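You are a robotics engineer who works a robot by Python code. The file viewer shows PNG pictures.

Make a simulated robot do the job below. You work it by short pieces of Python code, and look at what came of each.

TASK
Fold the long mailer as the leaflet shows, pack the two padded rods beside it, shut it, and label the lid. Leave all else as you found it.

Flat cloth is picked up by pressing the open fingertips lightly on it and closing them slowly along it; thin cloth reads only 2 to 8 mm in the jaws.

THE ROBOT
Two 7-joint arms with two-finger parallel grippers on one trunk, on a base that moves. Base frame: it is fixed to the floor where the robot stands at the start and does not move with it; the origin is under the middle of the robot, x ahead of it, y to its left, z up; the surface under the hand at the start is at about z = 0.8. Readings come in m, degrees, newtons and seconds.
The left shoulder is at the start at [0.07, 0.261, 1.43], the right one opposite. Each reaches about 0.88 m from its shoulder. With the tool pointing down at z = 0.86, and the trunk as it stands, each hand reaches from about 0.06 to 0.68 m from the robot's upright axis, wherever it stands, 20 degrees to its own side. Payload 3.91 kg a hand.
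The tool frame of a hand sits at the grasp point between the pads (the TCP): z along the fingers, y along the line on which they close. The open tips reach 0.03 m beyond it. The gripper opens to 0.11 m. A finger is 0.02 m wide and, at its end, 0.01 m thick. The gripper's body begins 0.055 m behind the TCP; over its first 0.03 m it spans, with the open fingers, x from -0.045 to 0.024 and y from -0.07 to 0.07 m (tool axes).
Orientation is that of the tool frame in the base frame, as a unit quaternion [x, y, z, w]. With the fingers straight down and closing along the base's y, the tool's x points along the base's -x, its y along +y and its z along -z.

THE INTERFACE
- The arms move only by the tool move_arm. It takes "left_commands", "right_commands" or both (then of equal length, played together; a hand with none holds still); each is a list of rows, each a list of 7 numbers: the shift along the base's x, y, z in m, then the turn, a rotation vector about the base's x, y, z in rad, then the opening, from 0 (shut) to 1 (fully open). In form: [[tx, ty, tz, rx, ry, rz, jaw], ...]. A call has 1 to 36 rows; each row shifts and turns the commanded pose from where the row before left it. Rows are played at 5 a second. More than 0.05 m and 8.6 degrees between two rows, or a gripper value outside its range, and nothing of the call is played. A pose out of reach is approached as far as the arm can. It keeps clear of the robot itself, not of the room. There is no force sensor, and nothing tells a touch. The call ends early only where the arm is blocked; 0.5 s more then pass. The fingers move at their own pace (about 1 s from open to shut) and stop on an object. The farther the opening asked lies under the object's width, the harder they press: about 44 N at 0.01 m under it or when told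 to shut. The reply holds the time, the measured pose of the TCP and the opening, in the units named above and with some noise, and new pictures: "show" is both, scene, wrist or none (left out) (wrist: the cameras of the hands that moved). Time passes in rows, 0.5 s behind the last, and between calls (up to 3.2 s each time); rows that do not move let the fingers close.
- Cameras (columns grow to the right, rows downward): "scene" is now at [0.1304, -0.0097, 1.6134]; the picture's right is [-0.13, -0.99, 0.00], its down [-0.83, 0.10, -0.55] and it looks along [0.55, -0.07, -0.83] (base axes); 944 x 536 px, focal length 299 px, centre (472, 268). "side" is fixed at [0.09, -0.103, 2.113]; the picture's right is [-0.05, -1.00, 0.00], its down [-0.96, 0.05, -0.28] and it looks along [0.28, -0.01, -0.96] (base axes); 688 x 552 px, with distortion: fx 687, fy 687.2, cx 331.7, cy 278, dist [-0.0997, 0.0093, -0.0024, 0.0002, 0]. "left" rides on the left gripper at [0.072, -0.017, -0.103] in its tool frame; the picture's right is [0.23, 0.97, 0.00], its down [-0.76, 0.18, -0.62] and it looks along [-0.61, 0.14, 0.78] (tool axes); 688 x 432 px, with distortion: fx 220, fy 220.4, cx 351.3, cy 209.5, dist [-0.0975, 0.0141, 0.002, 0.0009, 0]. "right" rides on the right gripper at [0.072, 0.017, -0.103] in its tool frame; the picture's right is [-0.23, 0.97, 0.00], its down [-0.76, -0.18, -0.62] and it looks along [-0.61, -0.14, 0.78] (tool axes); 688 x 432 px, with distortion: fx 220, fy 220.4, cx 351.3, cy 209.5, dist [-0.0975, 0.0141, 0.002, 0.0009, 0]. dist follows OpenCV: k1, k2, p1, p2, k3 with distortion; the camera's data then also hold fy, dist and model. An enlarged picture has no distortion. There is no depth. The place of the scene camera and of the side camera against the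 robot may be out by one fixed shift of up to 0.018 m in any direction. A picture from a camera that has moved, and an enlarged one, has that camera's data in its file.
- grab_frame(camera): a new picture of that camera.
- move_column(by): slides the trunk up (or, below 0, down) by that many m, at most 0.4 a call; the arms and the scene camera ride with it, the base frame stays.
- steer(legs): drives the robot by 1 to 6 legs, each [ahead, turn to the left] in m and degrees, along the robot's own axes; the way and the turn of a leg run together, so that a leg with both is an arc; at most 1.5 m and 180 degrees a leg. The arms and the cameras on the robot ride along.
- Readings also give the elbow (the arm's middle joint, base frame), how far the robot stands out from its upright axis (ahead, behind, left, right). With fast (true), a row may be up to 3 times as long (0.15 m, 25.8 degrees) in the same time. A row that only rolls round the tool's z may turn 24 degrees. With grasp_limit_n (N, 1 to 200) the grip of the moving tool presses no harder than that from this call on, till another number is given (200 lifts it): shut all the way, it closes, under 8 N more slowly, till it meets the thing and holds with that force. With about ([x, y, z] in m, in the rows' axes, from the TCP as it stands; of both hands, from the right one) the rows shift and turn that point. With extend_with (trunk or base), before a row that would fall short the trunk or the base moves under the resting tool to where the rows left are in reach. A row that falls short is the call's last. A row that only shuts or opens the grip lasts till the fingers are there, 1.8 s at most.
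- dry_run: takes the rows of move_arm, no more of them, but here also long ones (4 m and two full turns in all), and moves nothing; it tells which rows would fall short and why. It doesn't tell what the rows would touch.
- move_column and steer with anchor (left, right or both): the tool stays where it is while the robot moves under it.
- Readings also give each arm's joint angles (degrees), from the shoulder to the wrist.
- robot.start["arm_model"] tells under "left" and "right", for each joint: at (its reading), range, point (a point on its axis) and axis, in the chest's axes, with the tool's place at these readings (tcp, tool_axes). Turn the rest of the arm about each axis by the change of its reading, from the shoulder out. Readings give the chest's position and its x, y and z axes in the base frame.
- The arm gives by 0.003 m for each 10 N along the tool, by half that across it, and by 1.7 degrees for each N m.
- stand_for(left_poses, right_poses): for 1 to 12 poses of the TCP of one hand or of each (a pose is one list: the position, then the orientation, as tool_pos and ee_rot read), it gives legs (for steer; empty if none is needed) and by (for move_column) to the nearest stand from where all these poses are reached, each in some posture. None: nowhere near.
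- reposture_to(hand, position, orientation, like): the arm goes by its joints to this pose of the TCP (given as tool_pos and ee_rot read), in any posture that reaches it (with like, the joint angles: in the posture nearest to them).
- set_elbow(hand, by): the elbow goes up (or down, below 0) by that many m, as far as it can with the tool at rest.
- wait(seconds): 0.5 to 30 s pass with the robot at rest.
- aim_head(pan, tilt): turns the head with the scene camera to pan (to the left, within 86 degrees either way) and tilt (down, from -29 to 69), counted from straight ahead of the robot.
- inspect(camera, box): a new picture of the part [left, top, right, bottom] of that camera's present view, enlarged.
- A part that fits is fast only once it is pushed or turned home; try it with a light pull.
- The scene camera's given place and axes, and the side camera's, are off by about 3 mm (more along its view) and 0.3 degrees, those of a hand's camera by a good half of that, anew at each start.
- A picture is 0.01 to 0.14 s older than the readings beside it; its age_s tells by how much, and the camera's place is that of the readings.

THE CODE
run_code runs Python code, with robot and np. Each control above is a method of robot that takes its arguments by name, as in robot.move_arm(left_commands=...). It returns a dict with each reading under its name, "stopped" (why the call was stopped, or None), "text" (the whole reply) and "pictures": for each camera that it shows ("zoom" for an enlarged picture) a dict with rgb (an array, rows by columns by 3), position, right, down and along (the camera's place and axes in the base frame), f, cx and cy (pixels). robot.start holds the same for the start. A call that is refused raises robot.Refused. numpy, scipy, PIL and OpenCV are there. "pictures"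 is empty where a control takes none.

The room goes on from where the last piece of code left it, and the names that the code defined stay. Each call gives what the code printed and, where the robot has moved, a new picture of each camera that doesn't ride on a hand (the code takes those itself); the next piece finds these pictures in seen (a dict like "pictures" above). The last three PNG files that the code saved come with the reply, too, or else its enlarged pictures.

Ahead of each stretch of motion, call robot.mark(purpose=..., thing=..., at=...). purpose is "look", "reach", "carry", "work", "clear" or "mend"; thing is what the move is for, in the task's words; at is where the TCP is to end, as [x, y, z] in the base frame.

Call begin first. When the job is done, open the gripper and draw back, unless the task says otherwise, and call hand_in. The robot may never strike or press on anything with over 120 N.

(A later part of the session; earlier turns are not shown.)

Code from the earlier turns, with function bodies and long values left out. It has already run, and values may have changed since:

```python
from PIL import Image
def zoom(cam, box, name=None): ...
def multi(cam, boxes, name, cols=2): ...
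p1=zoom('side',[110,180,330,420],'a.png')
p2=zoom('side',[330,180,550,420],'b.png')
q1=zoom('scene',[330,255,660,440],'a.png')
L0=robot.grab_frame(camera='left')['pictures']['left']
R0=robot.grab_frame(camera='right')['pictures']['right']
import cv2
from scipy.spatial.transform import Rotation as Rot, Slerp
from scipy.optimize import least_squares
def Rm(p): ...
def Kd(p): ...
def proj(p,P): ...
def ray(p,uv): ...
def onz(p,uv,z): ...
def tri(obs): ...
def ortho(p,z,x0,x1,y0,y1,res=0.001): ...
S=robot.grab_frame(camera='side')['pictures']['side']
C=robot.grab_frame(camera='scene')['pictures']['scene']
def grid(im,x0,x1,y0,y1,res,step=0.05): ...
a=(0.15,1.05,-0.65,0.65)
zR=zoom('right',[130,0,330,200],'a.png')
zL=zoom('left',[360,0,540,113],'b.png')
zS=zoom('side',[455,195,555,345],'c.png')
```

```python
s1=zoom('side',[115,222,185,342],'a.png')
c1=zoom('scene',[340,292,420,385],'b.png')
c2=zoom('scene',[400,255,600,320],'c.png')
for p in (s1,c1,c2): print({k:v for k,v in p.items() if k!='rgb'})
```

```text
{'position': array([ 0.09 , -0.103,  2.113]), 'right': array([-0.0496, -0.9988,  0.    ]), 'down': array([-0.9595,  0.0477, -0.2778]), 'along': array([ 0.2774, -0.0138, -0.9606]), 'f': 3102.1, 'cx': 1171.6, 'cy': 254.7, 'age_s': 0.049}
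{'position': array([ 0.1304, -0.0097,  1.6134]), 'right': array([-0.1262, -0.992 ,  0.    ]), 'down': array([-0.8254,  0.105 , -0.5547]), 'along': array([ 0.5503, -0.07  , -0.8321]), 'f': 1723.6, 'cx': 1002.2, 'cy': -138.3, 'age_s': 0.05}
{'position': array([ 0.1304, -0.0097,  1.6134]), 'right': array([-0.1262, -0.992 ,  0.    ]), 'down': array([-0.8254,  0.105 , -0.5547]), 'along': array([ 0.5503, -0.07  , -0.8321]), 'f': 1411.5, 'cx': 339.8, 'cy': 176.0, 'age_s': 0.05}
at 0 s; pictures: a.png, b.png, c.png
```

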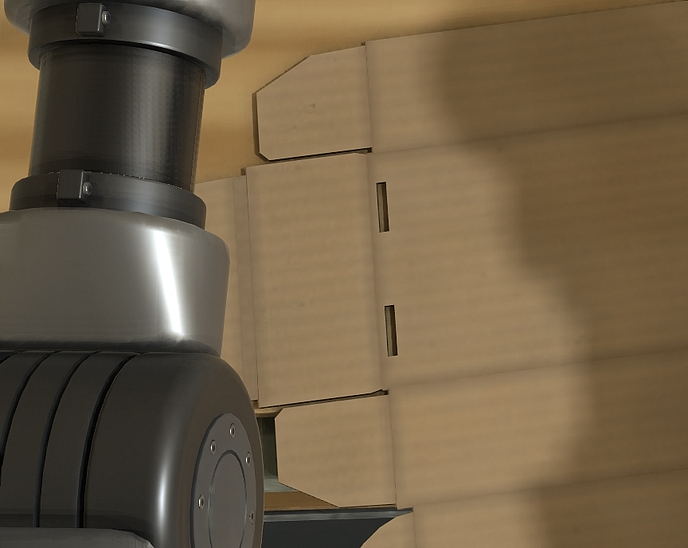

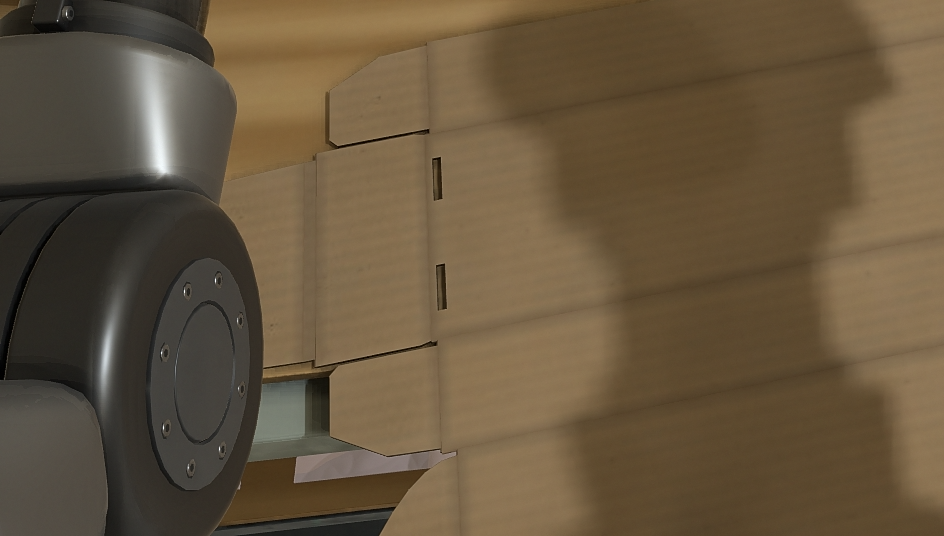

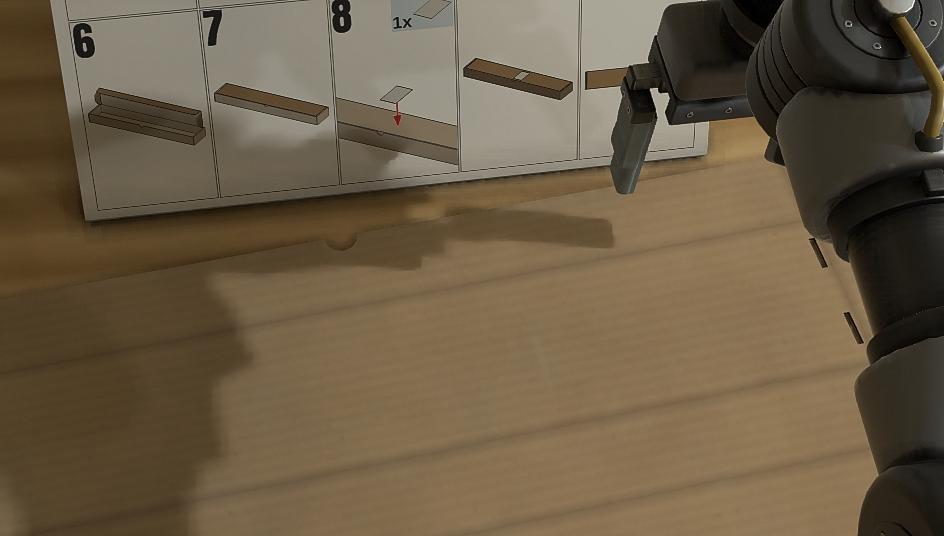

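```python
obs={
 'LslotF_far':[('side',s1,(381,182.5)),('scene',c1,(436.5,157.5)),('left',zL,(132.5,130))],
 'LslotF_near':[('side',s1,(384.5,231.5)),('scene',c1,(438,199)),('left',zL,(153.5,18))],
 'LslotN_far':[('side',s1,(390,305.5)),('scene',c1,(440.5,264.5))],
 'LslotN_near':[('side',s1,(393.5,355.5)),('scene',c1,(442.5,309))],
 'LFear_root':[('side',s1,(365,43)),('scene',c1,(427,43)),('left',zL,(95,376))],
 'LFear_a':[('side',s1,(308,56)),('scene',c1,(379,56)),('left',zL,(163,378))],
 'LFear_b':[('side',s1,(256,93)),('scene',c1,(329,92)),('left',zL,(241,346))],
 'Louter_far':[('side',s1,(246,168)),('scene',c1,(316,154)),('left',zL,(299,228))],
 'RslotN_near':[('side',zS,(194.5,239)),('scene',c2,(860,343)),('right',zR,(393,200))],
 'RslotN_far':[('scene',c2,(846.5,312.5)),('right',zR,(417,246))],
 'RslotF_near':[('scene',c2,(825,267)),('right',zR,(451,305))],
 'RslotF_far':[('scene',c2,(811.5,238.5)),('right',zR,(469,339))],
 'RinN':[('side',zS,(403,227)),('right',zR,(209,258))],
 'RinF':[('side',zS,(370,65)),('right',zR,(329,397))],
 'RBear':[('side',zS,(305,311)),('right',zR,(233,122))],
 'notch':[('side',p1,(537,83)),('scene',c2,(342,249)),('left',L0,(203/2,113/2)),('right',R0,(1100/2,238/2))],
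 'leafBL':[('side',p1,(352,47)),('scene',c2,(86,220)),('left',L0,(497/2,243/2)),('right',R0,(1353/2,263/2))],
 'leafBR':[('scene',c2,(707,155)),('right',zR,(578,418))],
}
cams=['side','scene','left','right']; names=list(obs)
def adj(p,dt,dr):
    q=dict(p); R=Rot.from_rotvec(dr).as_matrix(); M=Rm(p)@R.T
    q['position']=np.array(p['position'])+dt; q['right'],q['down'],q['along']=M; return q
def res(x):
    sh=x[:3]; cp=x[3:27].reshape(4,6); z0=x[27]; X=x[28:].reshape(-1,3); r=list(sh/0.01)
    for i,c in enumerate(cams):
        s=1 if i<2 else 0.55
        r+=list(cp[i,:3]/(0.002*s))+list(cp[i,3:]/np.radians(0.25*s))
    for j,n in enumerate(names):
        for c,p,uv in obs[n]:
            i=cams.index(c); q=adj(p,cp[i,:3]+(sh if i<2 else 0),cp[i,3:])
            r+=list((proj(q,X[j])[0]-uv)/1.2)
        if not n.startswith('leaf'): r.append((X[j,2]-z0)/0.0007)
    return np.array(r)
X0=np.array([tri([(p,uv) for c,p,uv in obs[n]])[0] for n in names])
sol=least_squares(res,np.r_[np.zeros(27),0.811,X0.ravel()])
x=sol.x; print('cost',sol.cost,'shift',x[:3],'z0',x[27]); cp=x[3:27].reshape(4,6); print(cp)
cov=np.linalg.inv(sol.jac.T@sol.jac); print('sd z0',cov[27,27]**.5)
XB=dict(zip(names,x[28:].reshape(-1,3)))
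for n in names: print(n,XB[n])
CORR={'side':(x[:3]+cp[0,:3],cp[0,3:]),'scene':(x[:3]+cp[1,:3],cp[1,3:]),'left':(cp[2,:3],cp[2,3:]),'right':(cp[3,:3],cp[3,3:])}
Z0=x[27]
```

```text
cost 7.354139882852947 shift [ 0.0016  0.0024 -0.0095] z0 0.8107503585931627
[[ 0.0004  0.0001 -0.0005  0.0019 -0.001   0.0004]
 [-0.0004 -0.0001  0.0001  0.0005  0.0001 -0.0003]
 [ 0.0002  0.0003 -0.      0.0004 -0.0001 -0.0002]
 [-0.0002 -0.0003  0.0002 -0.0009  0.0002  0.0005]]
sd z0 0.0014015063992381777
LslotF_far [0.5168 0.2269 0.8107]
LslotF_near [0.4941 0.2247 0.811 ]
LslotN_far [0.4606 0.222  0.8107]
LslotN_near [0.4382 0.22   0.8107]
LFear_root [0.5819 0.2357 0.8108]
LFear_a [0.577 0.26  0.811]
LFear_b [0.5609 0.2832 0.8104]
Louter_far [0.5265 0.2865 0.8106]
RslotN_near [ 0.4899 -0.3809  0.8107]
RslotN_far [ 0.5122 -0.3796  0.8107]
RslotF_near [ 0.546  -0.3763  0.8108]
RslotF_far [ 0.5681 -0.3747  0.8107]
RinN [ 0.4911 -0.4958  0.8107]
RinF [ 0.5857 -0.4892  0.8107]
RBear [ 0.4455 -0.4365  0.8108]
notch [ 0.5988 -0.0677  0.8109]
leafBL [0.6402 0.0967 0.8152]
leafBR [ 0.6374 -0.3218  0.8174]
at 0 s; pictures: none, as the robot has not moved
```

```python
def fix(p,c): return adj(p,*CORR[c])
cl=np.mean([XB[k] for k in XB if k.startswith('Lslot')],0); cr=np.mean([XB[k] for k in XB if k.startswith('Rslot')],0)
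O0=(cl+cr)/2; eb=(cl-cr); print('slot dist',np.linalg.norm(eb)); eb[2]=0; eb/=np.linalg.norm(eb); ea=np.cross(eb,[0,0,1.]); 
yaw0=np.arctan2(ea[1],ea[0]); print(O0,ea,eb,np.degrees(yaw0))
def frame(o,yaw):
    return np.array([o[0],o[1],0.]),Rot.from_euler('z',yaw).as_matrix()
def orthoF(p,F,z,a0,a1,b0,b1,res=0.0005,step=0.02):
    o,R=F
    As=np.arange(a1,a0,-res);Bs=np.arange(b1,b0,-res)
    A,B=np.meshgrid(As,Bs,indexing='ij')
    P=np.c_[A.ravel(),B.ravel(),np.full(A.size,z)]@R.T+o
    uv=proj(p,P).astype(np.float32)
    im=cv2.remap(p['rgb'],uv[:,0].reshape(A.shape),uv[:,1].reshape(A.shape),cv2.INTER_CUBIC)
    return grid(im,a0,a1,b0,b1,res,step) if step else im
F0=frame(O0,yaw0)
def toF(F,P): return (np.array(P)-F[0])@F[1]
def frF(F,P): return np.array(P)@F[1].T+F[0]
for n in names: print(n,toF(F0,XB[n]))
def m(p,c,uv,z=None,F=None): return toF(F or F0,onz(fix(p,c),uv,Z0 if z is None else z))
for n,(p,c,uv) in dict(innertipL=(zL,'left',(475,234)),tabL=(zL,'left',(539,117)),tabL2=(zL,'left',(505,192)),stripL1=(zL,'left',(306,217)),stripL2=(zL,'left',(326,218)),creaseL=(zL,'left',(141,190)),earcreaseL=(zL,'left',(128,204)),earc=(zL,'left',(270,246)),
   frontcrease=(c1,'scene',(600,101)),backcrease=(c1,'scene',(600,304)),lidcrease=(c1,'scene',(600,417)),lidcorner=(c1,'scene',(456,452)),backtopL=(c1,'scene',(442,452)),bearL=(c1,'scene',(330,436)),
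   tuckcrease=(q1,'scene',(500,377)),tuckedge=(q1,'scene',(500,432)),tuckL=(q1,'scene',(146,456)),lidL=(q1,'scene',(140,452)),sideflap1=(q1,'scene',(89,441)),sideflap2=(q1,'scene',(87,394)),tuckcorner=(q1,'scene',(178,510)),
   sf1=(zS,'side',(320,497)),sf2=(zS,'side',(308,431)),tuckedgeS=(p2,'side',(200,462)),tuckcreaseS=(p2,'side',(200,398)),lidcreaseS=(p2,'side',(200,279)),backcreaseS=(p2,'side',(200,220)),frontcreaseS=(p2,'side',(200,109))).items():
    print(n,m(p,c,uv))
print('tuck edge sag', tri([(fix(zS,'side'),(320,497)),(fix(zS,'side'),(320,498))]) if 0 else '')
```

```text
slot dist 0.6035056337989946
[ 0.5032 -0.0772  0.8108] [ 0.9963  0.0856 -0.    ] [-0.0856  0.9963  0.    ] 4.9082236042493035
LslotF_far [0.0395 0.3018 0.8107]
LslotF_near [0.0167 0.3016 0.811 ]
LslotN_far [-0.0169  0.3018  0.8107]
LslotN_near [-0.0393  0.3017  0.8107]
LFear_root [0.1051 0.3051 0.8108]
LFear_a [0.1023 0.3297 0.811 ]
LFear_b [0.0883 0.3542 0.8104]
Louter_far [0.0543 0.3604 0.8106]
RslotN_near [-0.0392 -0.3015  0.8107]
RslotN_far [-0.0169 -0.302   0.8107]
RslotF_near [ 0.017  -0.3016  0.8108]
RslotF_far [ 0.0391 -0.3019  0.8107]
RinN [-0.0479 -0.4159  0.8107]
RinF [ 0.0469 -0.4175  0.8107]
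RBear [-0.0882 -0.353   0.8108]
notch [0.096  0.0013 0.8109]
leafBL [0.1513 0.1616 0.8152]
leafBR [ 0.1128 -0.2552  0.8174]
innertipL [0.0478 0.4168 0.8108]
tabL [0.0198 0.4192 0.8108]
tabL2 [0.0368 0.4198 0.8108]
stripL1 [0.0514 0.3614 0.8108]
stripL2 [0.0508 0.3677 0.8108]
creaseL [0.0525 0.3079 0.8108]
earcreaseL [0.0564 0.3048 0.8108]
earc [0.0601 0.353  0.8108]
frontcrease [0.0534 0.2201 0.8108]
backcrease [-0.0526  0.229   0.8108]
lidcrease [-0.1057  0.2334  0.8108]
lidcorner [-0.1077  0.2981  0.8108]
backtopL [-0.1063  0.3043  0.8108]
bearL [-0.0884  0.3536  0.8108]
tuckcrease [-0.2137 -0.0153  0.8108]
tuckedge [-0.2569 -0.0033  0.8108]
tuckL [-0.2119  0.2931  0.8108]
lidL [-0.2078  0.2979  0.8108]
sideflap1 [-0.19    0.3399  0.8108]
sideflap2 [-0.1512  0.3413  0.8108]
tuckcorner [-0.258   0.2694  0.8108]
sf1 [-0.1897 -0.3405  0.8108]
sf2 [-0.1536 -0.3414  0.8108]
tuckedgeS [-0.2572 -0.0936  0.8108]
tuckcreaseS [-0.2041 -0.1018  0.8108]
lidcreaseS [-0.102  -0.1176  0.8108]
backcreaseS [-0.0497 -0.1257  0.8108]
frontcreaseS [ 0.0519 -0.1414  0.8108]
tuck edge sag
at 0 s; pictures: none, as the robot has not moved
```

```python
g1=zoom('scene',[515,215,600,280],'a.png')
g2=zoom('scene',[345,210,415,275],'b.png')
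g3=zoom('side',[375,160,475,230],'c.png')
Sx=fix(S,'side');Cx=fix(C,'scene')
print('leaflet TL',tri([(Sx,(201.5,62.5)),(Cx,(402.5,178))]))
print('leaflet TR',tri([(Sx,(441,52)),(Cx,(555.5,165.5))]))
```

```text
leaflet TL (array([0.7907, 0.0946, 1.0744]), [0.0008, 0.0008])
leaflet TR (array([ 0.7917, -0.3242,  1.0726]), [0.0001, 0.0001])
at 0 s; pictures: a.png, b.png, c.png
```

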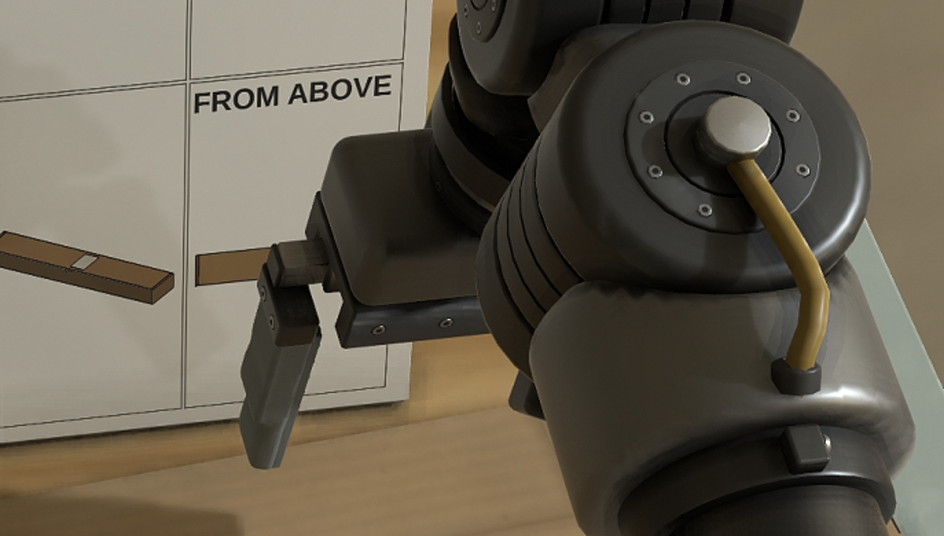

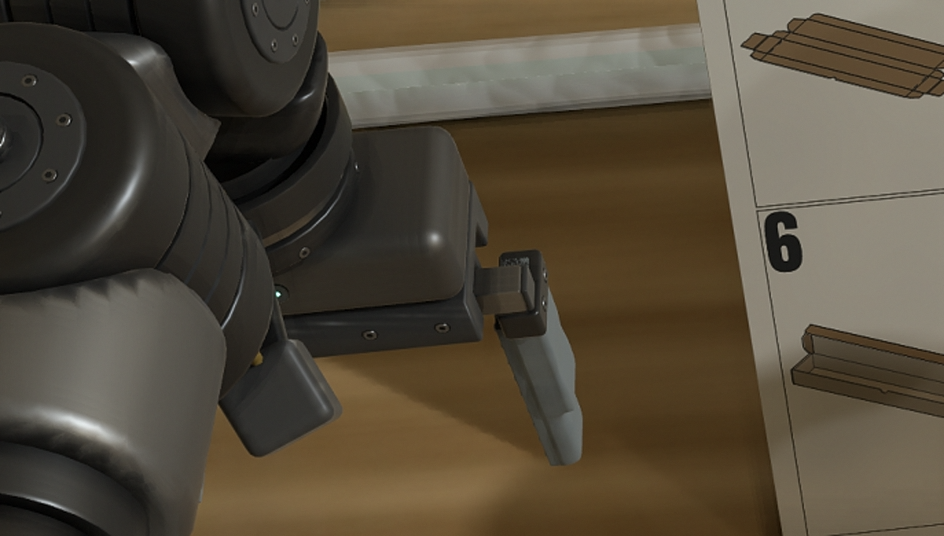

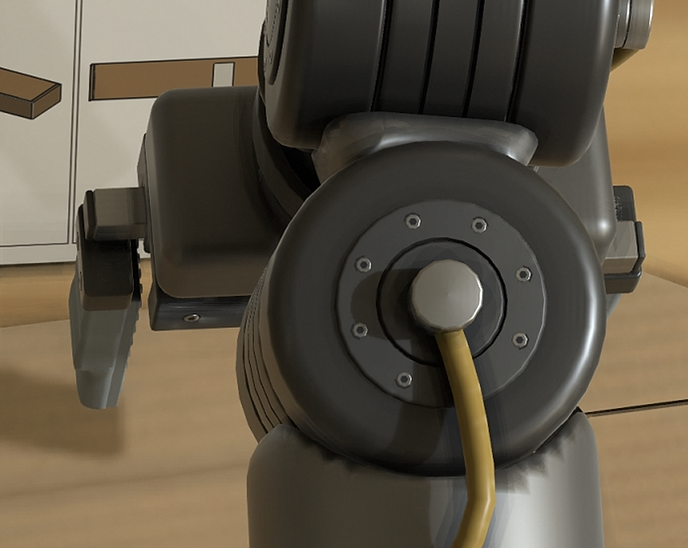

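```python
st=robot.start
def pose(r,h): return np.array(r[h+'_tool_pos'],float),Rot.from_quat(r[h+'_ee_rot']).as_matrix()
pR,RR=pose(st,'right'); pL,RL=pose(st,'left')
def onplane(p,uv,P0,n):
    o,v=ray(p,uv); return o+v*((P0-o)@n)/(v@n)
# rectify on tool plane x=+0.01 
def toolortho(p,pp,R,x,res=0.00025):
    ys=np.arange(-0.09,0.09,res); zs=np.arange(-0.075,0.045,res)
    Z,Y=np.meshgrid(zs,ys,indexing='ij')
    P=np.c_[np.full(Z.size,x),Y.ravel(),Z.ravel()]@R.T+pp
    uv=proj(p,P).astype(np.float32)
    im=cv2.remap(p['rgb'],uv[:,0].reshape(Z.shape),uv[:,1].reshape(Z.shape),cv2.INTER_CUBIC)
    for y in np.arange(-0.08,0.09,0.01):
        c=int(round((y+0.09)/res)); cv2.line(im,(c,0),(c,im.shape[0]),(0,255,0) if abs(y)<1e-6 else (0,90,0),1)
    for z in np.arange(-0.07,0.045,0.01):
        r=int(round((z+0.075)/res)); cv2.line(im,(0,r),(im.shape[1],r),(0,255,0) if abs(z)<1e-6 else (0,90,0),1)
    return im
Image.fromarray(cv2.resize(toolortho(R0,pR,RR,0.01),None,fx=2,fy=2)).save('a.png')
AM=st['arm_model']
def fk(h,q,chest=np.array([0,0,1.4307]),Rc=np.eye(3)):
    M=AM[h]; R=np.eye(3); t=np.zeros(3); pts=[];axs=[]
    for i in range(7):
        p=np.array(M['point'][i]); a=np.array(M['axis'][i]); a=a/np.linalg.norm(a)
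        pts.append(R@p+t); axs.append(R@a)
        Ri=Rot.from_rotvec(a*np.radians(q[i]-M['at'][i])).as_matrix()
        t=R@(p-Ri@p)+t; R=R@Ri
    tcp=R@np.array(M['tcp'])+t; Rt=R@np.array(M['tool_axes']).T
    return Rc@tcp+chest,Rc@Rt,np.array(pts)@Rc.T+chest,np.array(axs)@Rc.T
print(fk('left',st['left_joint angles']))
```

```text
(array([0.6159, 0.2119, 0.9666]), array([[-1.    ,  0.0015,  0.0009],
       [ 0.0015,  1.    ,  0.0003],
       [-0.0009,  0.0003, -1.    ]]), array([[0.0697, 0.1878, 1.4308],
       [0.0697, 0.2602, 1.4308],
       [0.1331, 0.2545, 1.3368],
       [0.3068, 0.2396, 1.1349],
       [0.5402, 0.224 , 1.1435],
       [0.6157, 0.2118, 1.1566],
       [0.6157, 0.2118, 1.1016]]), array([[ 0.    , -1.    ,  0.    ],
       [ 0.8289,  0.    ,  0.5594],
       [-0.5587,  0.0506,  0.8279],
       [-0.0672, -0.9976,  0.0155],
       [-0.1673,  0.0266,  0.9855],
       [-0.1595, -0.9872, -0.0004],
       [-0.0009, -0.0003,  1.    ]]))
at 0 s; pictures: a.png
```

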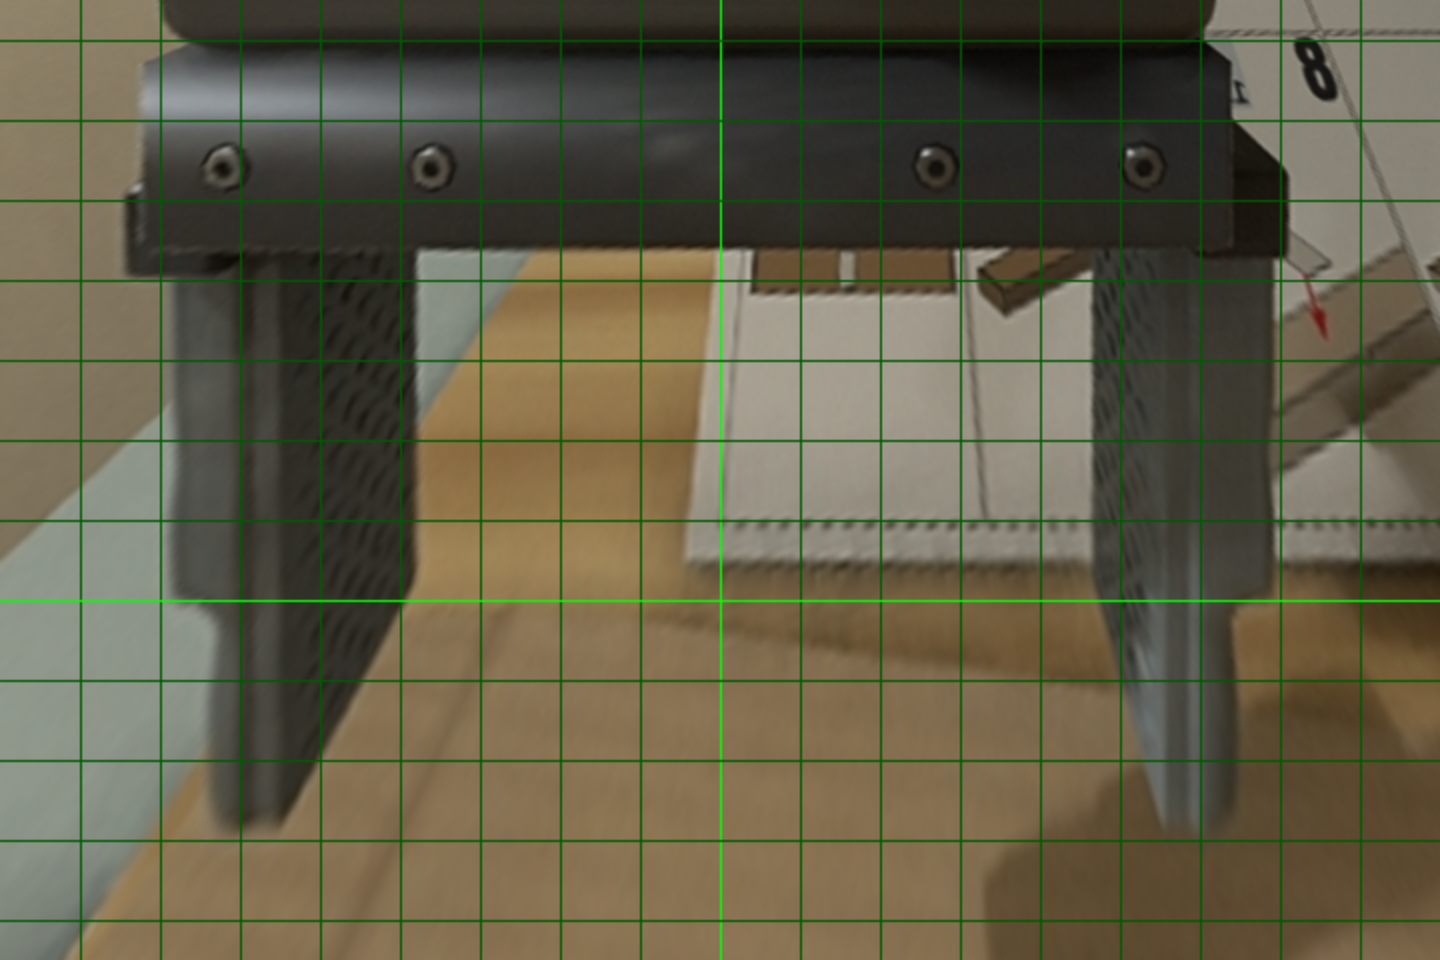

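```python
def rz(d): return Rot.from_euler('z',d,degrees=True).as_matrix()
def ry(d): return Rot.from_euler('y',d,degrees=True).as_matrix()
def rx(d): return Rot.from_euler('x',d,degrees=True).as_matrix()
DOWN=np.diag([-1.,1,-1])
def TR(psi=0,la=0,lb=0):
    # tool axes in box frame: yaw psi (0: camera toward robot), hand leaning toward +a by la, toward +b by lb
    return rx(-lb)@ry(la)@rz(psi)@DOWN
STATE={'r':robot.start}
def chest():
    r=STATE['r']; return np.array(r['chest position']),np.array(r['chest axes']).T
def ik(h,P,R,q0,elbow=None,we=0.05,ch=None):
    c,Rc=ch if ch is not None else chest(); rg=np.array(AM[h]['range']); q0=np.clip(np.array(q0,float),rg[:,0]+1.01,rg[:,1]-1.01)
    def f(q):
        p,Rt,pts,_=fk(h,q,c,Rc)
        r=list((p-P)*10)+list(Rot.from_matrix(Rt@R.T).as_rotvec()*2)+list(np.radians(q-q0)*0.003)
        if elbow is not None: r.append((pts[3][2]-elbow)*we)
        return r
    s=least_squares(f,q0,bounds=(rg[:,0]+1,rg[:,1]-1),x_scale=30,max_nfev=60)
    p,Rt,pts,_=fk(h,s.x,c,Rc)
    return s.x,np.linalg.norm(p-P),np.degrees(np.linalg.norm(Rot.from_matrix(Rt@R.T).as_rotvec())),pts
def tip2tcp(tip,R,off=(0,0,0.03)): return np.array(tip)-R@np.array(off)
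def W(F,p,R): return frF(F,p),F[1]@R
for la in (0,20,30):
  for el in (1.15,1.22,1.3):
    R=TR(180,la); P,Rw=W(F0,tip2tcp([0,0,Z0],R),R)
    q,e,er,pts=ik('right',P,Rw,[30,30,-30,70,0,-80,-130],el,0.5)
    print(la,el,q.round(0),round(e,4),round(er,1),'elbow',pts[3].round(3),'w5',toF(F0,pts[4]).round(3),'w6',toF(F0,pts[5]).round(3))
for i in range(5):
    p=robot.grab_frame(camera='left')['pictures']['left']; print(p['position'],p['along'])
```

```text
0 1.15 [ 39.   2. -48.  48. -66. -58. -82.] 0.0 0.0 elbow [ 0.325 -0.249  1.149] w5 [ 0.009 -0.065  1.072] w6 [-0.     0.     1.031]
0 1.22 [ 57.   3. -97.  51. -61. -20. -50.] 0.0 0.0 elbow [ 0.385 -0.247  1.219] w5 [ 0.017 -0.02   1.104] w6 [-0.     0.     1.031]
0 1.3 [  67.   -2. -128.   57.  -47.   -1.  -28.] 0.0003 0.0 elbow [ 0.41  -0.222  1.267] w5 [ 0.001 -0.001  1.108] w6 [-0.    -0.     1.031]
20 1.15 [  38.  -14.  -11.   29.   -2.  -88. -165.] 0.0001 0.0 elbow [ 0.317 -0.164  1.159] w5 [ 0.006 -0.02   1.046] w6 [ 0.075 -0.     1.018]
20 1.22 [  38.  -15.  -11.   28.    4.  -88. -171.] 0.0003 0.1 elbow [ 0.318 -0.159  1.162] w5 [ 0.005 -0.012  1.047] w6 [0.076 0.    1.017]
20 1.3 [  38.  -15.  -11.   27.    4.  -87. -171.] 0.0008 0.2 elbow [ 0.32  -0.159  1.164] w5 [ 0.006 -0.012  1.047] w6 [0.077 0.    1.017]
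30 1.15 [  46.  -15.   -6.   11.   -0.  -84. -168.] 0.0148 3.9 elbow [ 0.355 -0.159  1.202] w5 [ 0.023 -0.022  1.056] w6 [ 0.087 -0.006  1.016]
30 1.22 [  47.  -15.   -6.   10.   -0.  -84. -168.] 0.0148 3.9 elbow [ 0.356 -0.159  1.203] w5 [ 0.023 -0.021  1.056] w6 [ 0.087 -0.006  1.016]
30 1.3 [  47.  -15.   -6.   10.    0.  -84. -168.] 0.0148 3.9 elbow [ 0.357 -0.159  1.205] w5 [ 0.023 -0.021  1.057] w6 [ 0.087 -0.006  1.016]
[0.5429 0.1953 1.068 ] [ 0.6072  0.1401 -0.7821]
[0.5429 0.1953 1.068 ] [ 0.6072  0.1401 -0.7821]
[0.5429 0.1953 1.068 ] [ 0.6072  0.1401 -0.7821]
[0.5429 0.1953 1.068 ] [ 0.6072  0.1401 -0.7821]
[0.5429 0.1953 1.068 ] [ 0.6072  0.1401 -0.7821]
at 0 s; pictures: none, as the robot has not moved
```

```python
P,Rw=W(F0,tip2tcp([0,0,Z0+0.05],TR(180)),TR(180))
rv=Rot.from_matrix(Rw@RR.T).as_rotvec(); print(rv)
r=robot.dry_run(right_commands=[list(P-pR)+[0,0,np.radians(184.9)]+[1.0]])
print(r['text']); print(r.keys())
r=robot.dry_run(right_commands=[list(P-pR)+[0,0,np.radians(4.9)]+[1.0]])
print(r['text'])
ch=(np.array([0,0,1.4307-0.1]),np.eye(3))
for la in (0,15,25,30):
  for el in (1.1,1.15,1.2,1.25):
    R=TR(180,la); P,Rw=W(F0,tip2tcp([0,0,Z0],R),R)
    q,e,er,pts=ik('right',P,Rw,[50,30,-70,60,-50,-40,-60],el,0.5,ch)
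    print(la,el,q.round(0),round(e,4),round(er,1),'elbow',toF(F0,pts[3]).round(3),'w5',toF(F0,pts[4]).round(3),'w6',toF(F0,pts[5]).round(3))
```

```text
[-0.     -0.     -3.0559]
right hand would fall short: row 1 (row 1: the arm would meet the robot's body; short by 0.153 m and 125.0 degrees; another posture of the arm reaches the last pose; with extend_with the robot looks for a place from which the rows are in reach)
dict_keys(['stopped', 'text', 'right hand would fall short', 'pictures'])
every row is in reach
0 1.1 [ 58.   8. -79.  69. -83. -31. -40.] 0.0001 0.0 elbow [-0.125 -0.196  1.137] w5 [ 0.031 -0.026  1.097] w6 [-0.    -0.     1.031]
0 1.15 [ 61.   8. -85.  70. -80. -27. -37.] 0.0 0.0 elbow [-0.118 -0.198  1.15 ] w5 [ 0.028 -0.021  1.1  ] w6 [-0.     0.     1.031]
0 1.2 [  71.    7. -106.   74.  -68.  -13.  -28.] 0.0 0.0 elbow [-0.094 -0.193  1.2  ] w5 [ 0.016 -0.008  1.106] w6 [-0.     0.     1.031]
0 1.25 [  80.    3. -126.   78.  -53.   -2.  -18.] 0.0 0.0 elbow [-0.077 -0.17   1.249] w5 [ 0.003 -0.001  1.108] w6 [-0.     0.     1.031]
15 1.1 [ 66.  -2. -92.  42. -83.  -6. -51.] 0.0002 0.0 elbow [-0.101 -0.129  1.177] w5 [ 0.081 -0.006  1.097] w6 [ 0.057 -0.     1.023]
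15 1.15 [ 66.  -2. -92.  42. -83.  -5. -51.] 0.0001 0.0 elbow [-0.101 -0.129  1.178] w5 [ 0.081 -0.006  1.097] w6 [ 0.057 -0.     1.023]
15 1.2 [  71.   -2. -108.   48.  -75.    8.  -43.] 0.0 0.0 elbow [-0.092 -0.13   1.199] w5 [0.069 0.007 1.1  ] w6 [0.057 0.    1.023]
15 1.25 [  81.   -6. -136.   59.  -52.   27.  -23.] 0.0 0.0 elbow [-0.078 -0.118  1.249] w5 [0.044 0.014 1.099] w6 [0.057 0.    1.023]
25 1.1 [  70.  -18. -146.   21.  -69.   53.  -48.] 0.0007 0.3 elbow [-0.114 -0.039  1.184] w5 [0.073 0.045 1.071] w6 [ 0.091 -0.001  1.011]
25 1.15 [  70.  -18. -146.   23.  -68.   53.  -46.] 0.0004 0.2 elbow [-0.111 -0.042  1.188] w5 [0.073 0.044 1.071] w6 [ 0.092 -0.     1.011]
25 1.2 [  73.  -16. -146.   29.  -63.   52.  -40.] 0.0001 0.0 elbow [-0.103 -0.053  1.2  ] w5 [0.071 0.039 1.073] w6 [ 0.093 -0.     1.01 ]
25 1.25 [  75.  -15. -146.   34.  -59.   51.  -36.] 0.0005 0.2 elbow [-0.097 -0.062  1.21 ] w5 [0.069 0.034 1.076] w6 [ 0.092 -0.     1.011]
30 1.1 [  73.  -16. -146.   29.  -64.   54.  -41.] 0.0084 3.4 elbow [-0.103 -0.056  1.199] w5 [0.072 0.034 1.072] w6 [ 0.093 -0.006  1.009]
30 1.15 [  73.  -16. -146.   29.  -63.   54.  -41.] 0.0084 3.4 elbow [-0.103 -0.056  1.199] w5 [0.072 0.034 1.073] w6 [ 0.093 -0.006  1.009]
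30 1.2 [  73.  -15. -146.   30.  -63.   54.  -41.] 0.0084 3.4 elbow [-0.102 -0.057  1.2  ] w5 [0.072 0.033 1.073] w6 [ 0.094 -0.006  1.01 ]
30 1.25 [  73.  -15. -146.   30.  -63.   54.  -40.] 0.0084 3.4 elbow [-0.102 -0.058  1.201] w5 [0.072 0.033 1.073] w6 [ 0.094 -0.006  1.01 ]
at 0 s; pictures: scene, side
```

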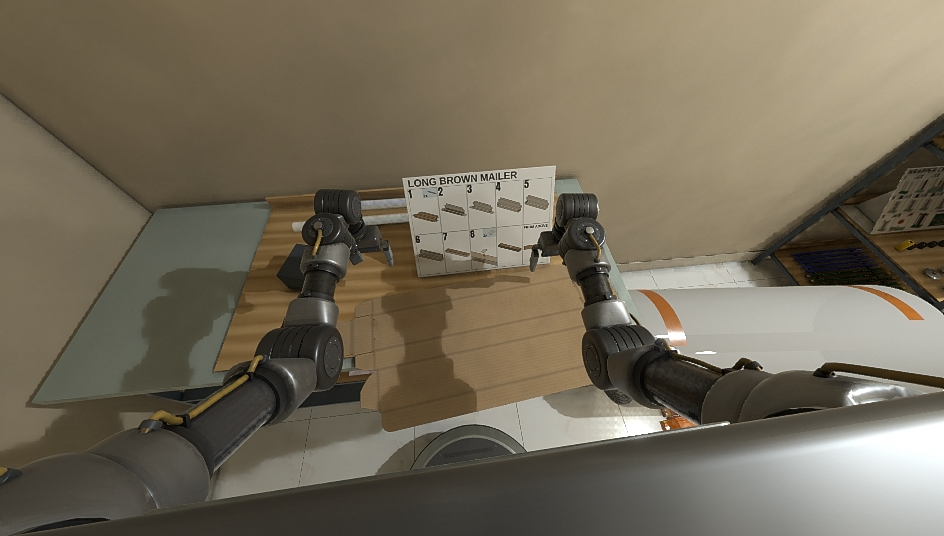

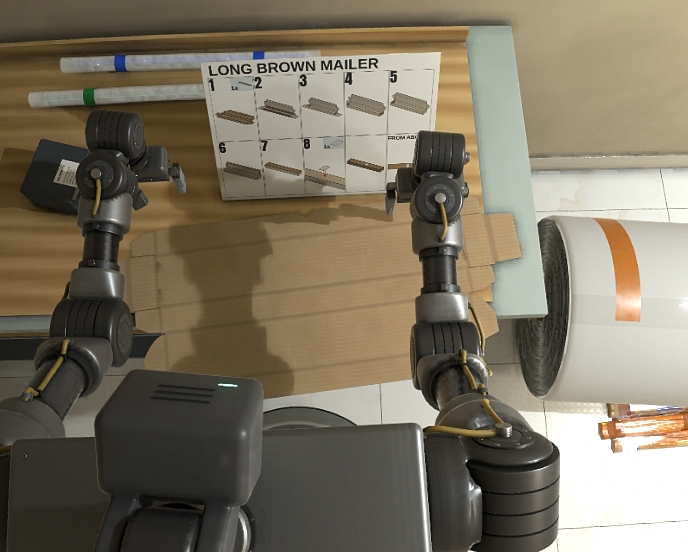

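```python
def boxpts(x0,x1,y0,y1,z0,z1,d=0.005):
    ax=[np.linspace(a,b,max(2,int(round((b-a)/d))+1)) for a,b in ((x0,x1),(y0,y1),(z0,z1))]
    G=np.stack(np.meshgrid(*ax,indexing='ij'),-1).reshape(-1,3)
    on=(np.isclose(G,[x0,y0,z0])|np.isclose(G,[x1,y1,z1])).any(1); return G[on]
def cylpts(r,z0,z1,d=0.008):
    t=np.linspace(0,2*np.pi,int(2*np.pi*r/d),endpoint=False); zs=np.linspace(z0,z1,max(2,int((z1-z0)/d)+1))
    return np.array([[r*np.cos(a),r*np.sin(a),z] for a in t for z in zs])
def sphpts(c,r,n=150):
    i=np.arange(n)+.5; ph=np.arccos(1-2*i/n); th=np.pi*(1+5**.5)*i
    return np.array(c)+r*np.c_[np.cos(th)*np.sin(ph),np.sin(th)*np.sin(ph),np.cos(ph)]
_f=np.vstack([boxpts(-.01,.01,0,.01,0,.03,0.0025),boxpts(-.01,.01,0,.015,-.055,0,0.005)])
_body=np.vstack([boxpts(-.045,.024,-.06,.06,-.085,-.055,0.006),boxpts(-.045,.03,-.06,.06,-.115,-.085,0.008),cylpts(0.043,-0.15,-0.115),sphpts([0,0,-0.19],0.058,300)])
def handparts(h,g):
    cy=-0.017 if h=='left' else 0.017
    return {'f+':_f+[0,g/2,0],'f-':_f*[1,-1,1]-[0,g/2,0],'body':_body,'cam':sphpts([0.078,cy,-0.111],0.024)}
def armpts(pts):
    out=[]
    for p,q,r in ((pts[3],pts[4],0.047),(pts[1],pts[3],0.06)):
        for s in np.linspace(0,1,10): out.append(sphpts(p+(q-p)*s,r,60))
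    out.append(sphpts(pts[4],0.062,150)); out.append(sphpts(pts[3],0.07,150))
    return np.vstack(out)
def rectdist(P,o,u,v):
    lu=np.linalg.norm(u);lv=np.linalg.norm(v);D=P-o
    s=np.clip(D@u/lu**2,0,1);t=np.clip(D@v/lv**2,0,1)
    return np.linalg.norm(D-s[:,None]*u-t[:,None]*v,axis=1)
LEAF=(np.array([0.639,0.096,0.812]),np.array([0,-0.42,0]),np.array([0.152,0,0.262]))
def leafclear(P): return rectdist(P,*LEAF).min()
def allpts(h,q,g,ch=None):
    c,Rc=ch if ch is not None else chest(); p,R,pts,_=fk(h,q,c,Rc)
    return np.vstack([v@R.T+p for v in handparts(h,g).values()]+[armpts(pts)]),p,R,pts
R=TR(180); Ph,Rh=W(F0,tip2tcp([-0.005,0,Z0+0.06],R),R)
qh,e,er,pts=ik('right',Ph,Rh,[50,3,-75,50,-65,-35,-62],1.23,0.5); print(qh,e,er,pts[3])
q0=np.array(st['right_joint angles'])
for s in np.linspace(0,1,9):
    A,p,Rt,pts=allpts('right',q0+(qh-q0)*s,0.11)
    print(round(s,2),p.round(3),'zmin',A[:,2].min().round(3),'leaf',leafclear(A).round(3),'axis',Rt[:,2].round(2))
```

```text
[ 57.7006   7.258  -86.2879  64.2871 -74.1041 -28.1679 -42.9547] 3.460380240664489e-07 8.447797510209855e-05 [ 0.3916 -0.2777  1.2299]
0.0 [ 0.563 -0.29   0.945] zmin 0.915 leaf 0.108 axis [-0. -0. -1.]
0.12 [ 0.621 -0.239  0.972] zmin 0.93 leaf 0.053 axis [ 0.2  -0.1  -0.97]
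0.25 [ 0.659 -0.175  0.996] zmin 0.943 leaf 0.02 axis [ 0.39 -0.09 -0.91]
0.38 [ 0.672 -0.105  1.009] zmin 0.95 leaf 0.012 axis [ 0.52 -0.   -0.86]
0.5 [ 0.661 -0.043  1.006] zmin 0.945 leaf 0.022 axis [ 0.55  0.12 -0.83]
0.62 [ 0.629 -0.003  0.987] zmin 0.926 leaf 0.046 axis [ 0.48  0.21 -0.85]
0.75 [0.586 0.007 0.955] zmin 0.902 leaf 0.077 axis [ 0.35  0.24 -0.91]
0.88 [ 0.54  -0.019  0.923] zmin 0.88 leaf 0.112 axis [ 0.18  0.17 -0.97]
1.0 [ 0.498 -0.078  0.901] zmin 0.871 leaf 0.13 axis [-0. -0. -1.]
at 0 s; pictures: none, as the robot has not moved
```

```python
CMD={'left':[pL.copy(),RL.copy(),1.0],'right':[pR.copy(),RR.copy(),1.0]}
LOG=[]
def ang(Ra,Rb): return np.degrees(np.linalg.norm(Rot.from_matrix(Rb@Ra.T).as_rotvec()))
def path(start,wps,v=0.035,w=8.0,n=None,ease=True,blend=0.0):
    """rows of absolute poses along waypoints (P,R,jaw); v m/row and w deg/row are peak rates"""
    K=[tuple(start)]+[tuple(x) for x in wps]
    d=[max(np.linalg.norm(K[i+1][0]-K[i][0])/v,ang(K[i][1],K[i+1][1])/w,1e-3) for i in range(len(K)-1)]
    s=np.r_[0,np.cumsum(d)]; T=s[-1]
    ramp=2.0 if ease else 0
    N=n or max(1,int(np.ceil(T+(ramp if T>2 else 0)*0.75)))
    u=np.arange(1,N+1)/N
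    if ease and N>=4:
        sp=np.minimum(1,np.minimum((np.arange(N)+0.9)/2.2,(N-np.arange(N)-0.1)/2.2)); u=np.cumsum(sp)/sp.sum()
    sl=Slerp(s,Rot.from_matrix([k[1] for k in K])); Ps=np.array([k[0] for k in K]); Js=[k[2] for k in K]
    def at(t): return np.array([np.interp(t,s,Ps[:,i]) for i in range(3)])
    out=[]
    for t in u*T:
        t=min(t,T); b=min(blend,t,T-t)
        P=at(t) if b<=0 else np.mean([at(t+x) for x in np.linspace(-b,b,7)],0)
        out.append((P,sl(t).as_matrix(),float(np.interp(t,s,Js))))
    return out
def torows(h,seq):
    P,R,_=CMD[h]; rows=[]
    for p,r,j in seq:
        rows.append([float(x) for x in np.r_[p-P,Rot.from_matrix(r@R.T).as_rotvec(),min(1,max(0,j))]]); P,R=p,r
    return rows
def pad(h,seq,n): 
    seq=list(seq); return seq+[seq[-1] if seq else tuple(CMD[h])]*(n-len(seq))
def mk(left,right):
    n=max(len(left or []),len(right or [])); seqs={h:pad(h,s,n) for h,s in (('left',left),('right',right)) if s is not None}
    return seqs,n
def dry(left=None,right=None,**kw):
    seqs,n=mk(left,right); step=int(np.ceil(n/36))
    a={h+'_commands':torows(h,s[::-1][::step][::-1]) for h,s in seqs.items()}
    for h,s in seqs.items():
        rw=np.array(torows(h,s)); print(h,'n',n,'max step',np.linalg.norm(rw[:,:3],axis=1).max().round(4),np.degrees(np.linalg.norm(rw[:,3:6],axis=1).max()).round(1))
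    print(robot.dry_run(**a,**kw)['text'])
def report(r,hands=('left','right'),F=None):
    F=F or FB[0]
    for h in hands:
        p,R=pose(r,h); c=CMD[h]
        print(h,'tip(box)',toF(F,p+R@[0,0,0.03]),'meas-cmd mm(box)',((p-c[0])@F[1]*1000).round(1),'rot',(np.degrees(Rot.from_matrix(R@c[1].T).as_rotvec())@F[1]).round(1),'w',r[h+'_gripper_width'],'q',r[h+'_joint angles'],'elb',r[h+'_elbow'])
    print('t',r['t'],'chest',r['chest position'],'stopped',r['stopped'])
FB=[F0]
def go(left=None,right=None,quiet=False,**kw):
    seqs,n=mk(left,right)
    for i in range(0,n,36):
        a={h+'_commands':torows(h,s[i:i+36]) for h,s in seqs.items()}
        r=robot.move_arm(**a,**kw); STATE['r']=r; LOG.append(r)
        for h,s in seqs.items(): CMD[h]=list(s[i:i+36][-1])
        if r['stopped']:
            print(r['text']); report(r)
            for h in seqs: CMD[h][0],CMD[h][1]=pose(r,h)
            return r
    if not quiet: report(r)
    return r
def B(tip,R,jaw,off=(0,0,0.03),F=None):
    P,Rw=W(F or FB[0],tip2tcp(tip,R,off),R); return (P,Rw,jaw)
def check(h,seq,extra=None,every=2,q0=None):
    q=np.array(q0 if q0 is not None else STATE['r'][h+'_joint angles'],float); worst={}
    for i,(P,R,j) in enumerate(seq):
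        q,e,er,pts=ik(h,P,R,q)
        parts={k:v@R.T+P for k,v in handparts(h,j*0.11).items()}; parts['arm']=armpts(pts)
        for k,v in parts.items():
            ds={'leaf':leafclear(v),'z':v[:,2].min()-Z0}
            if extra: ds.update({n:rectdist(v,*rc).min() for n,rc in extra.items()})
            for n,dv in ds.items():
                if dv<worst.get((k,n),(9,))[0]: worst[(k,n)]=(dv,i)
        if e>0.002 or er>1: print(' row',i,'ik err',round(e,4),round(er,1),q.round(0))
    print(h,'end q',q.round(0),'elbow',pts[3].round(3)); print('  '+'; '.join('%s-%s %.3f@%d'%(k[0],k[1],v[0],v[1]) for k,v in sorted(worst.items(),key=lambda x:x[1][0]) if v[0]<0.02))
    return q
PADL=(0,0.055,0.03)
RLf=TR(-90,3); print('left y axis in box frame',RLf[:,1])
seqR=path(CMD['right'],[B([0.0,-0.11,Z0+0.08],TR(88),1),B([-0.005,0,Z0+0.025],TR(180),1)],w=8.3)
seqL=path(CMD['left'],[B([0.109,0.24,Z0+0.02],RLf,1,PADL)],n=len(seqR))
dry(seqL,seqR); check('right',seqR); check('left',seqL)
```

```text
left y axis in box frame [ 0.9986  0.     -0.0523]
left n 24 max step 0.006 3.8
right n 24 max step 0.011 8.2
right hand would fall short: row 5, 6, 7, 8, 9, 10, 11, 12 (row 5: the arm would meet the robot's body; short by 0.01 m and 8.0 degrees; another posture of the arm reaches the last pose; with extend_with the robot looks for a place from which the rows are in reach)
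right end q [  26.   -4.  -19.   61.  -59.  -84. -107.] elbow [ 0.263 -0.224  1.106]
  
left end q [ 27.  -2.  -5.  59. -42. -88. -38.] elbow [0.268 0.245 1.107]
  f+-z 0.019@23
at 0 s; pictures: scene, side
```

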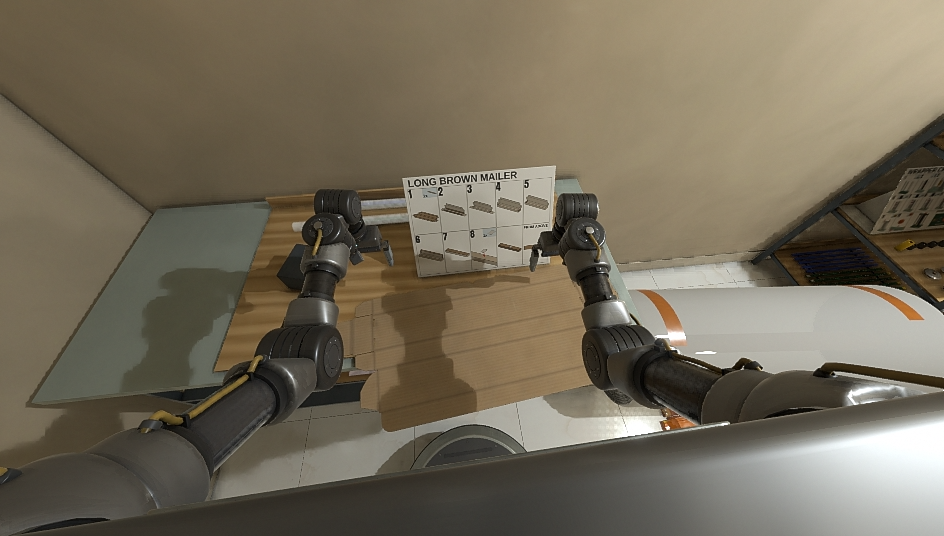

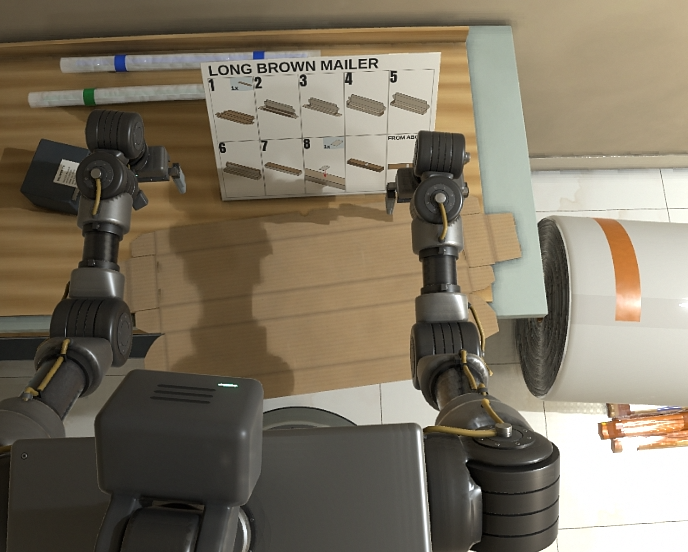

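```python
for la,ps,zz in ((-8,15,0.07),(-12,20,0.07),(0,10,0.06)):
    seqR=path(CMD['right'],[B([0.01,-0.14,Z0+zz],TR(ps,la),1),B([0.0,-0.06,Z0+0.05],TR(100,la),1),B([-0.005,0,Z0+0.025],TR(180),1)],w=8.3,v=0.03)
    dry(None,seqR)
```

```text
right n 25 max step 0.0292 8.1
every row is in reach
right n 25 max step 0.0265 8.0
every row is in reach
right n 26 max step 0.0288 8.0
every row is in reach
at 0 s; pictures: scene, side
```

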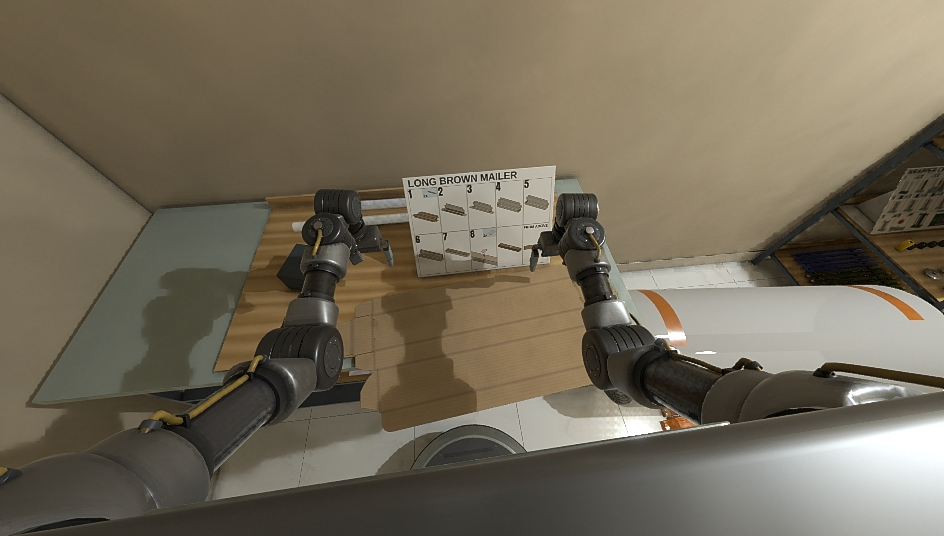

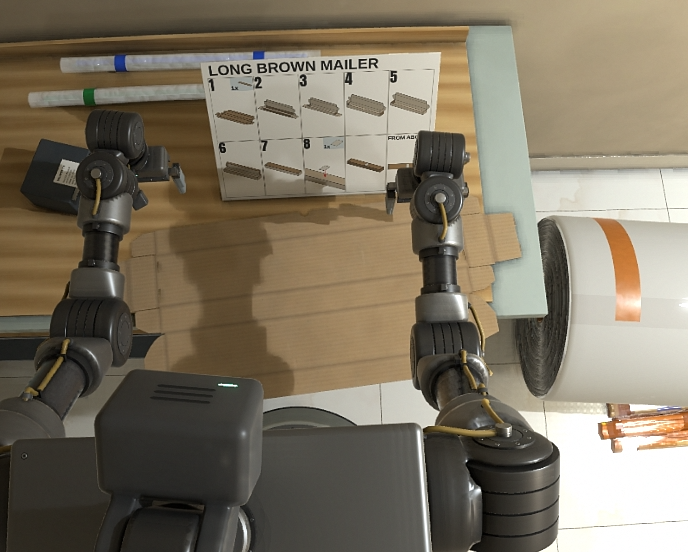

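```python
seqR=path(CMD['right'],[B([0.01,-0.14,Z0+0.06],TR(10,0),1),B([0.0,-0.06,Z0+0.05],TR(100,0),1),B([-0.008,0,Z0+0.02],TR(180),1)],w=8.3,v=0.03,blend=1.5)
seqL=path(CMD['left'],[B([0.109,0.24,Z0+0.015],RLf,1,PADL)],n=len(seqR))
dry(seqL,seqR); check('right',seqR); check('left',seqL)
robot.mark(purpose='reach',thing='long mailer: base and front wall',at=[float(x) for x in seqR[-1][0]])
r=go(seqL,seqR)
def snap(c,name=None,scale=1):
    p=fix(robot.grab_frame(camera=c)['pictures'][c],c) if c in('side','scene') else robot.grab_frame(camera=c)['pictures'][c]
    if name: Image.fromarray(cv2.resize(p['rgb'],None,fx=scale,fy=scale,interpolation=cv2.INTER_CUBIC)).save(name)
    return p
Lp=snap('left','a.png',2); Rp=snap('right','b.png',2)
```

```text
left n 26 max step 0.0057 3.5
right n 26 max step 0.0266 8.0
every row is in reach
right end q [  27.   -3.  -22.   59.  -62.  -82. -102.] elbow [ 0.269 -0.23   1.109]
  
left end q [ 27.  -1.  -6.  58. -42. -87. -37.] elbow [0.269 0.248 1.108]
  f+-z 0.014@25
left tip(box) [0.0534 0.2398 0.8311] meas-cmd mm(box) [-0.8 -0.2  2.5] rot [ 0.  -0.2  0.1] w 0.1096 q [26.7, -1.6, -6.1, 58.3, -41.5, -87.1, -37.4] elb [0.2642, 0.2459, 1.1067]
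right tip(box) [-0.008  -0.0011  0.8302] meas-cmd mm(box) [ 0.1 -1.  -0.6] rot [-0.2  0.  -0.1] w 0.1098 q [27.8, -2.5, -22.6, 59.2, -63.5, -81.0, -100.5] elb [0.2691, -0.2298, 1.1076]
t 5.7 chest [-0.0001, -0.0006, 1.4307] stopped None
at 6 s; pictures: scene, side, a.png, b.png
```

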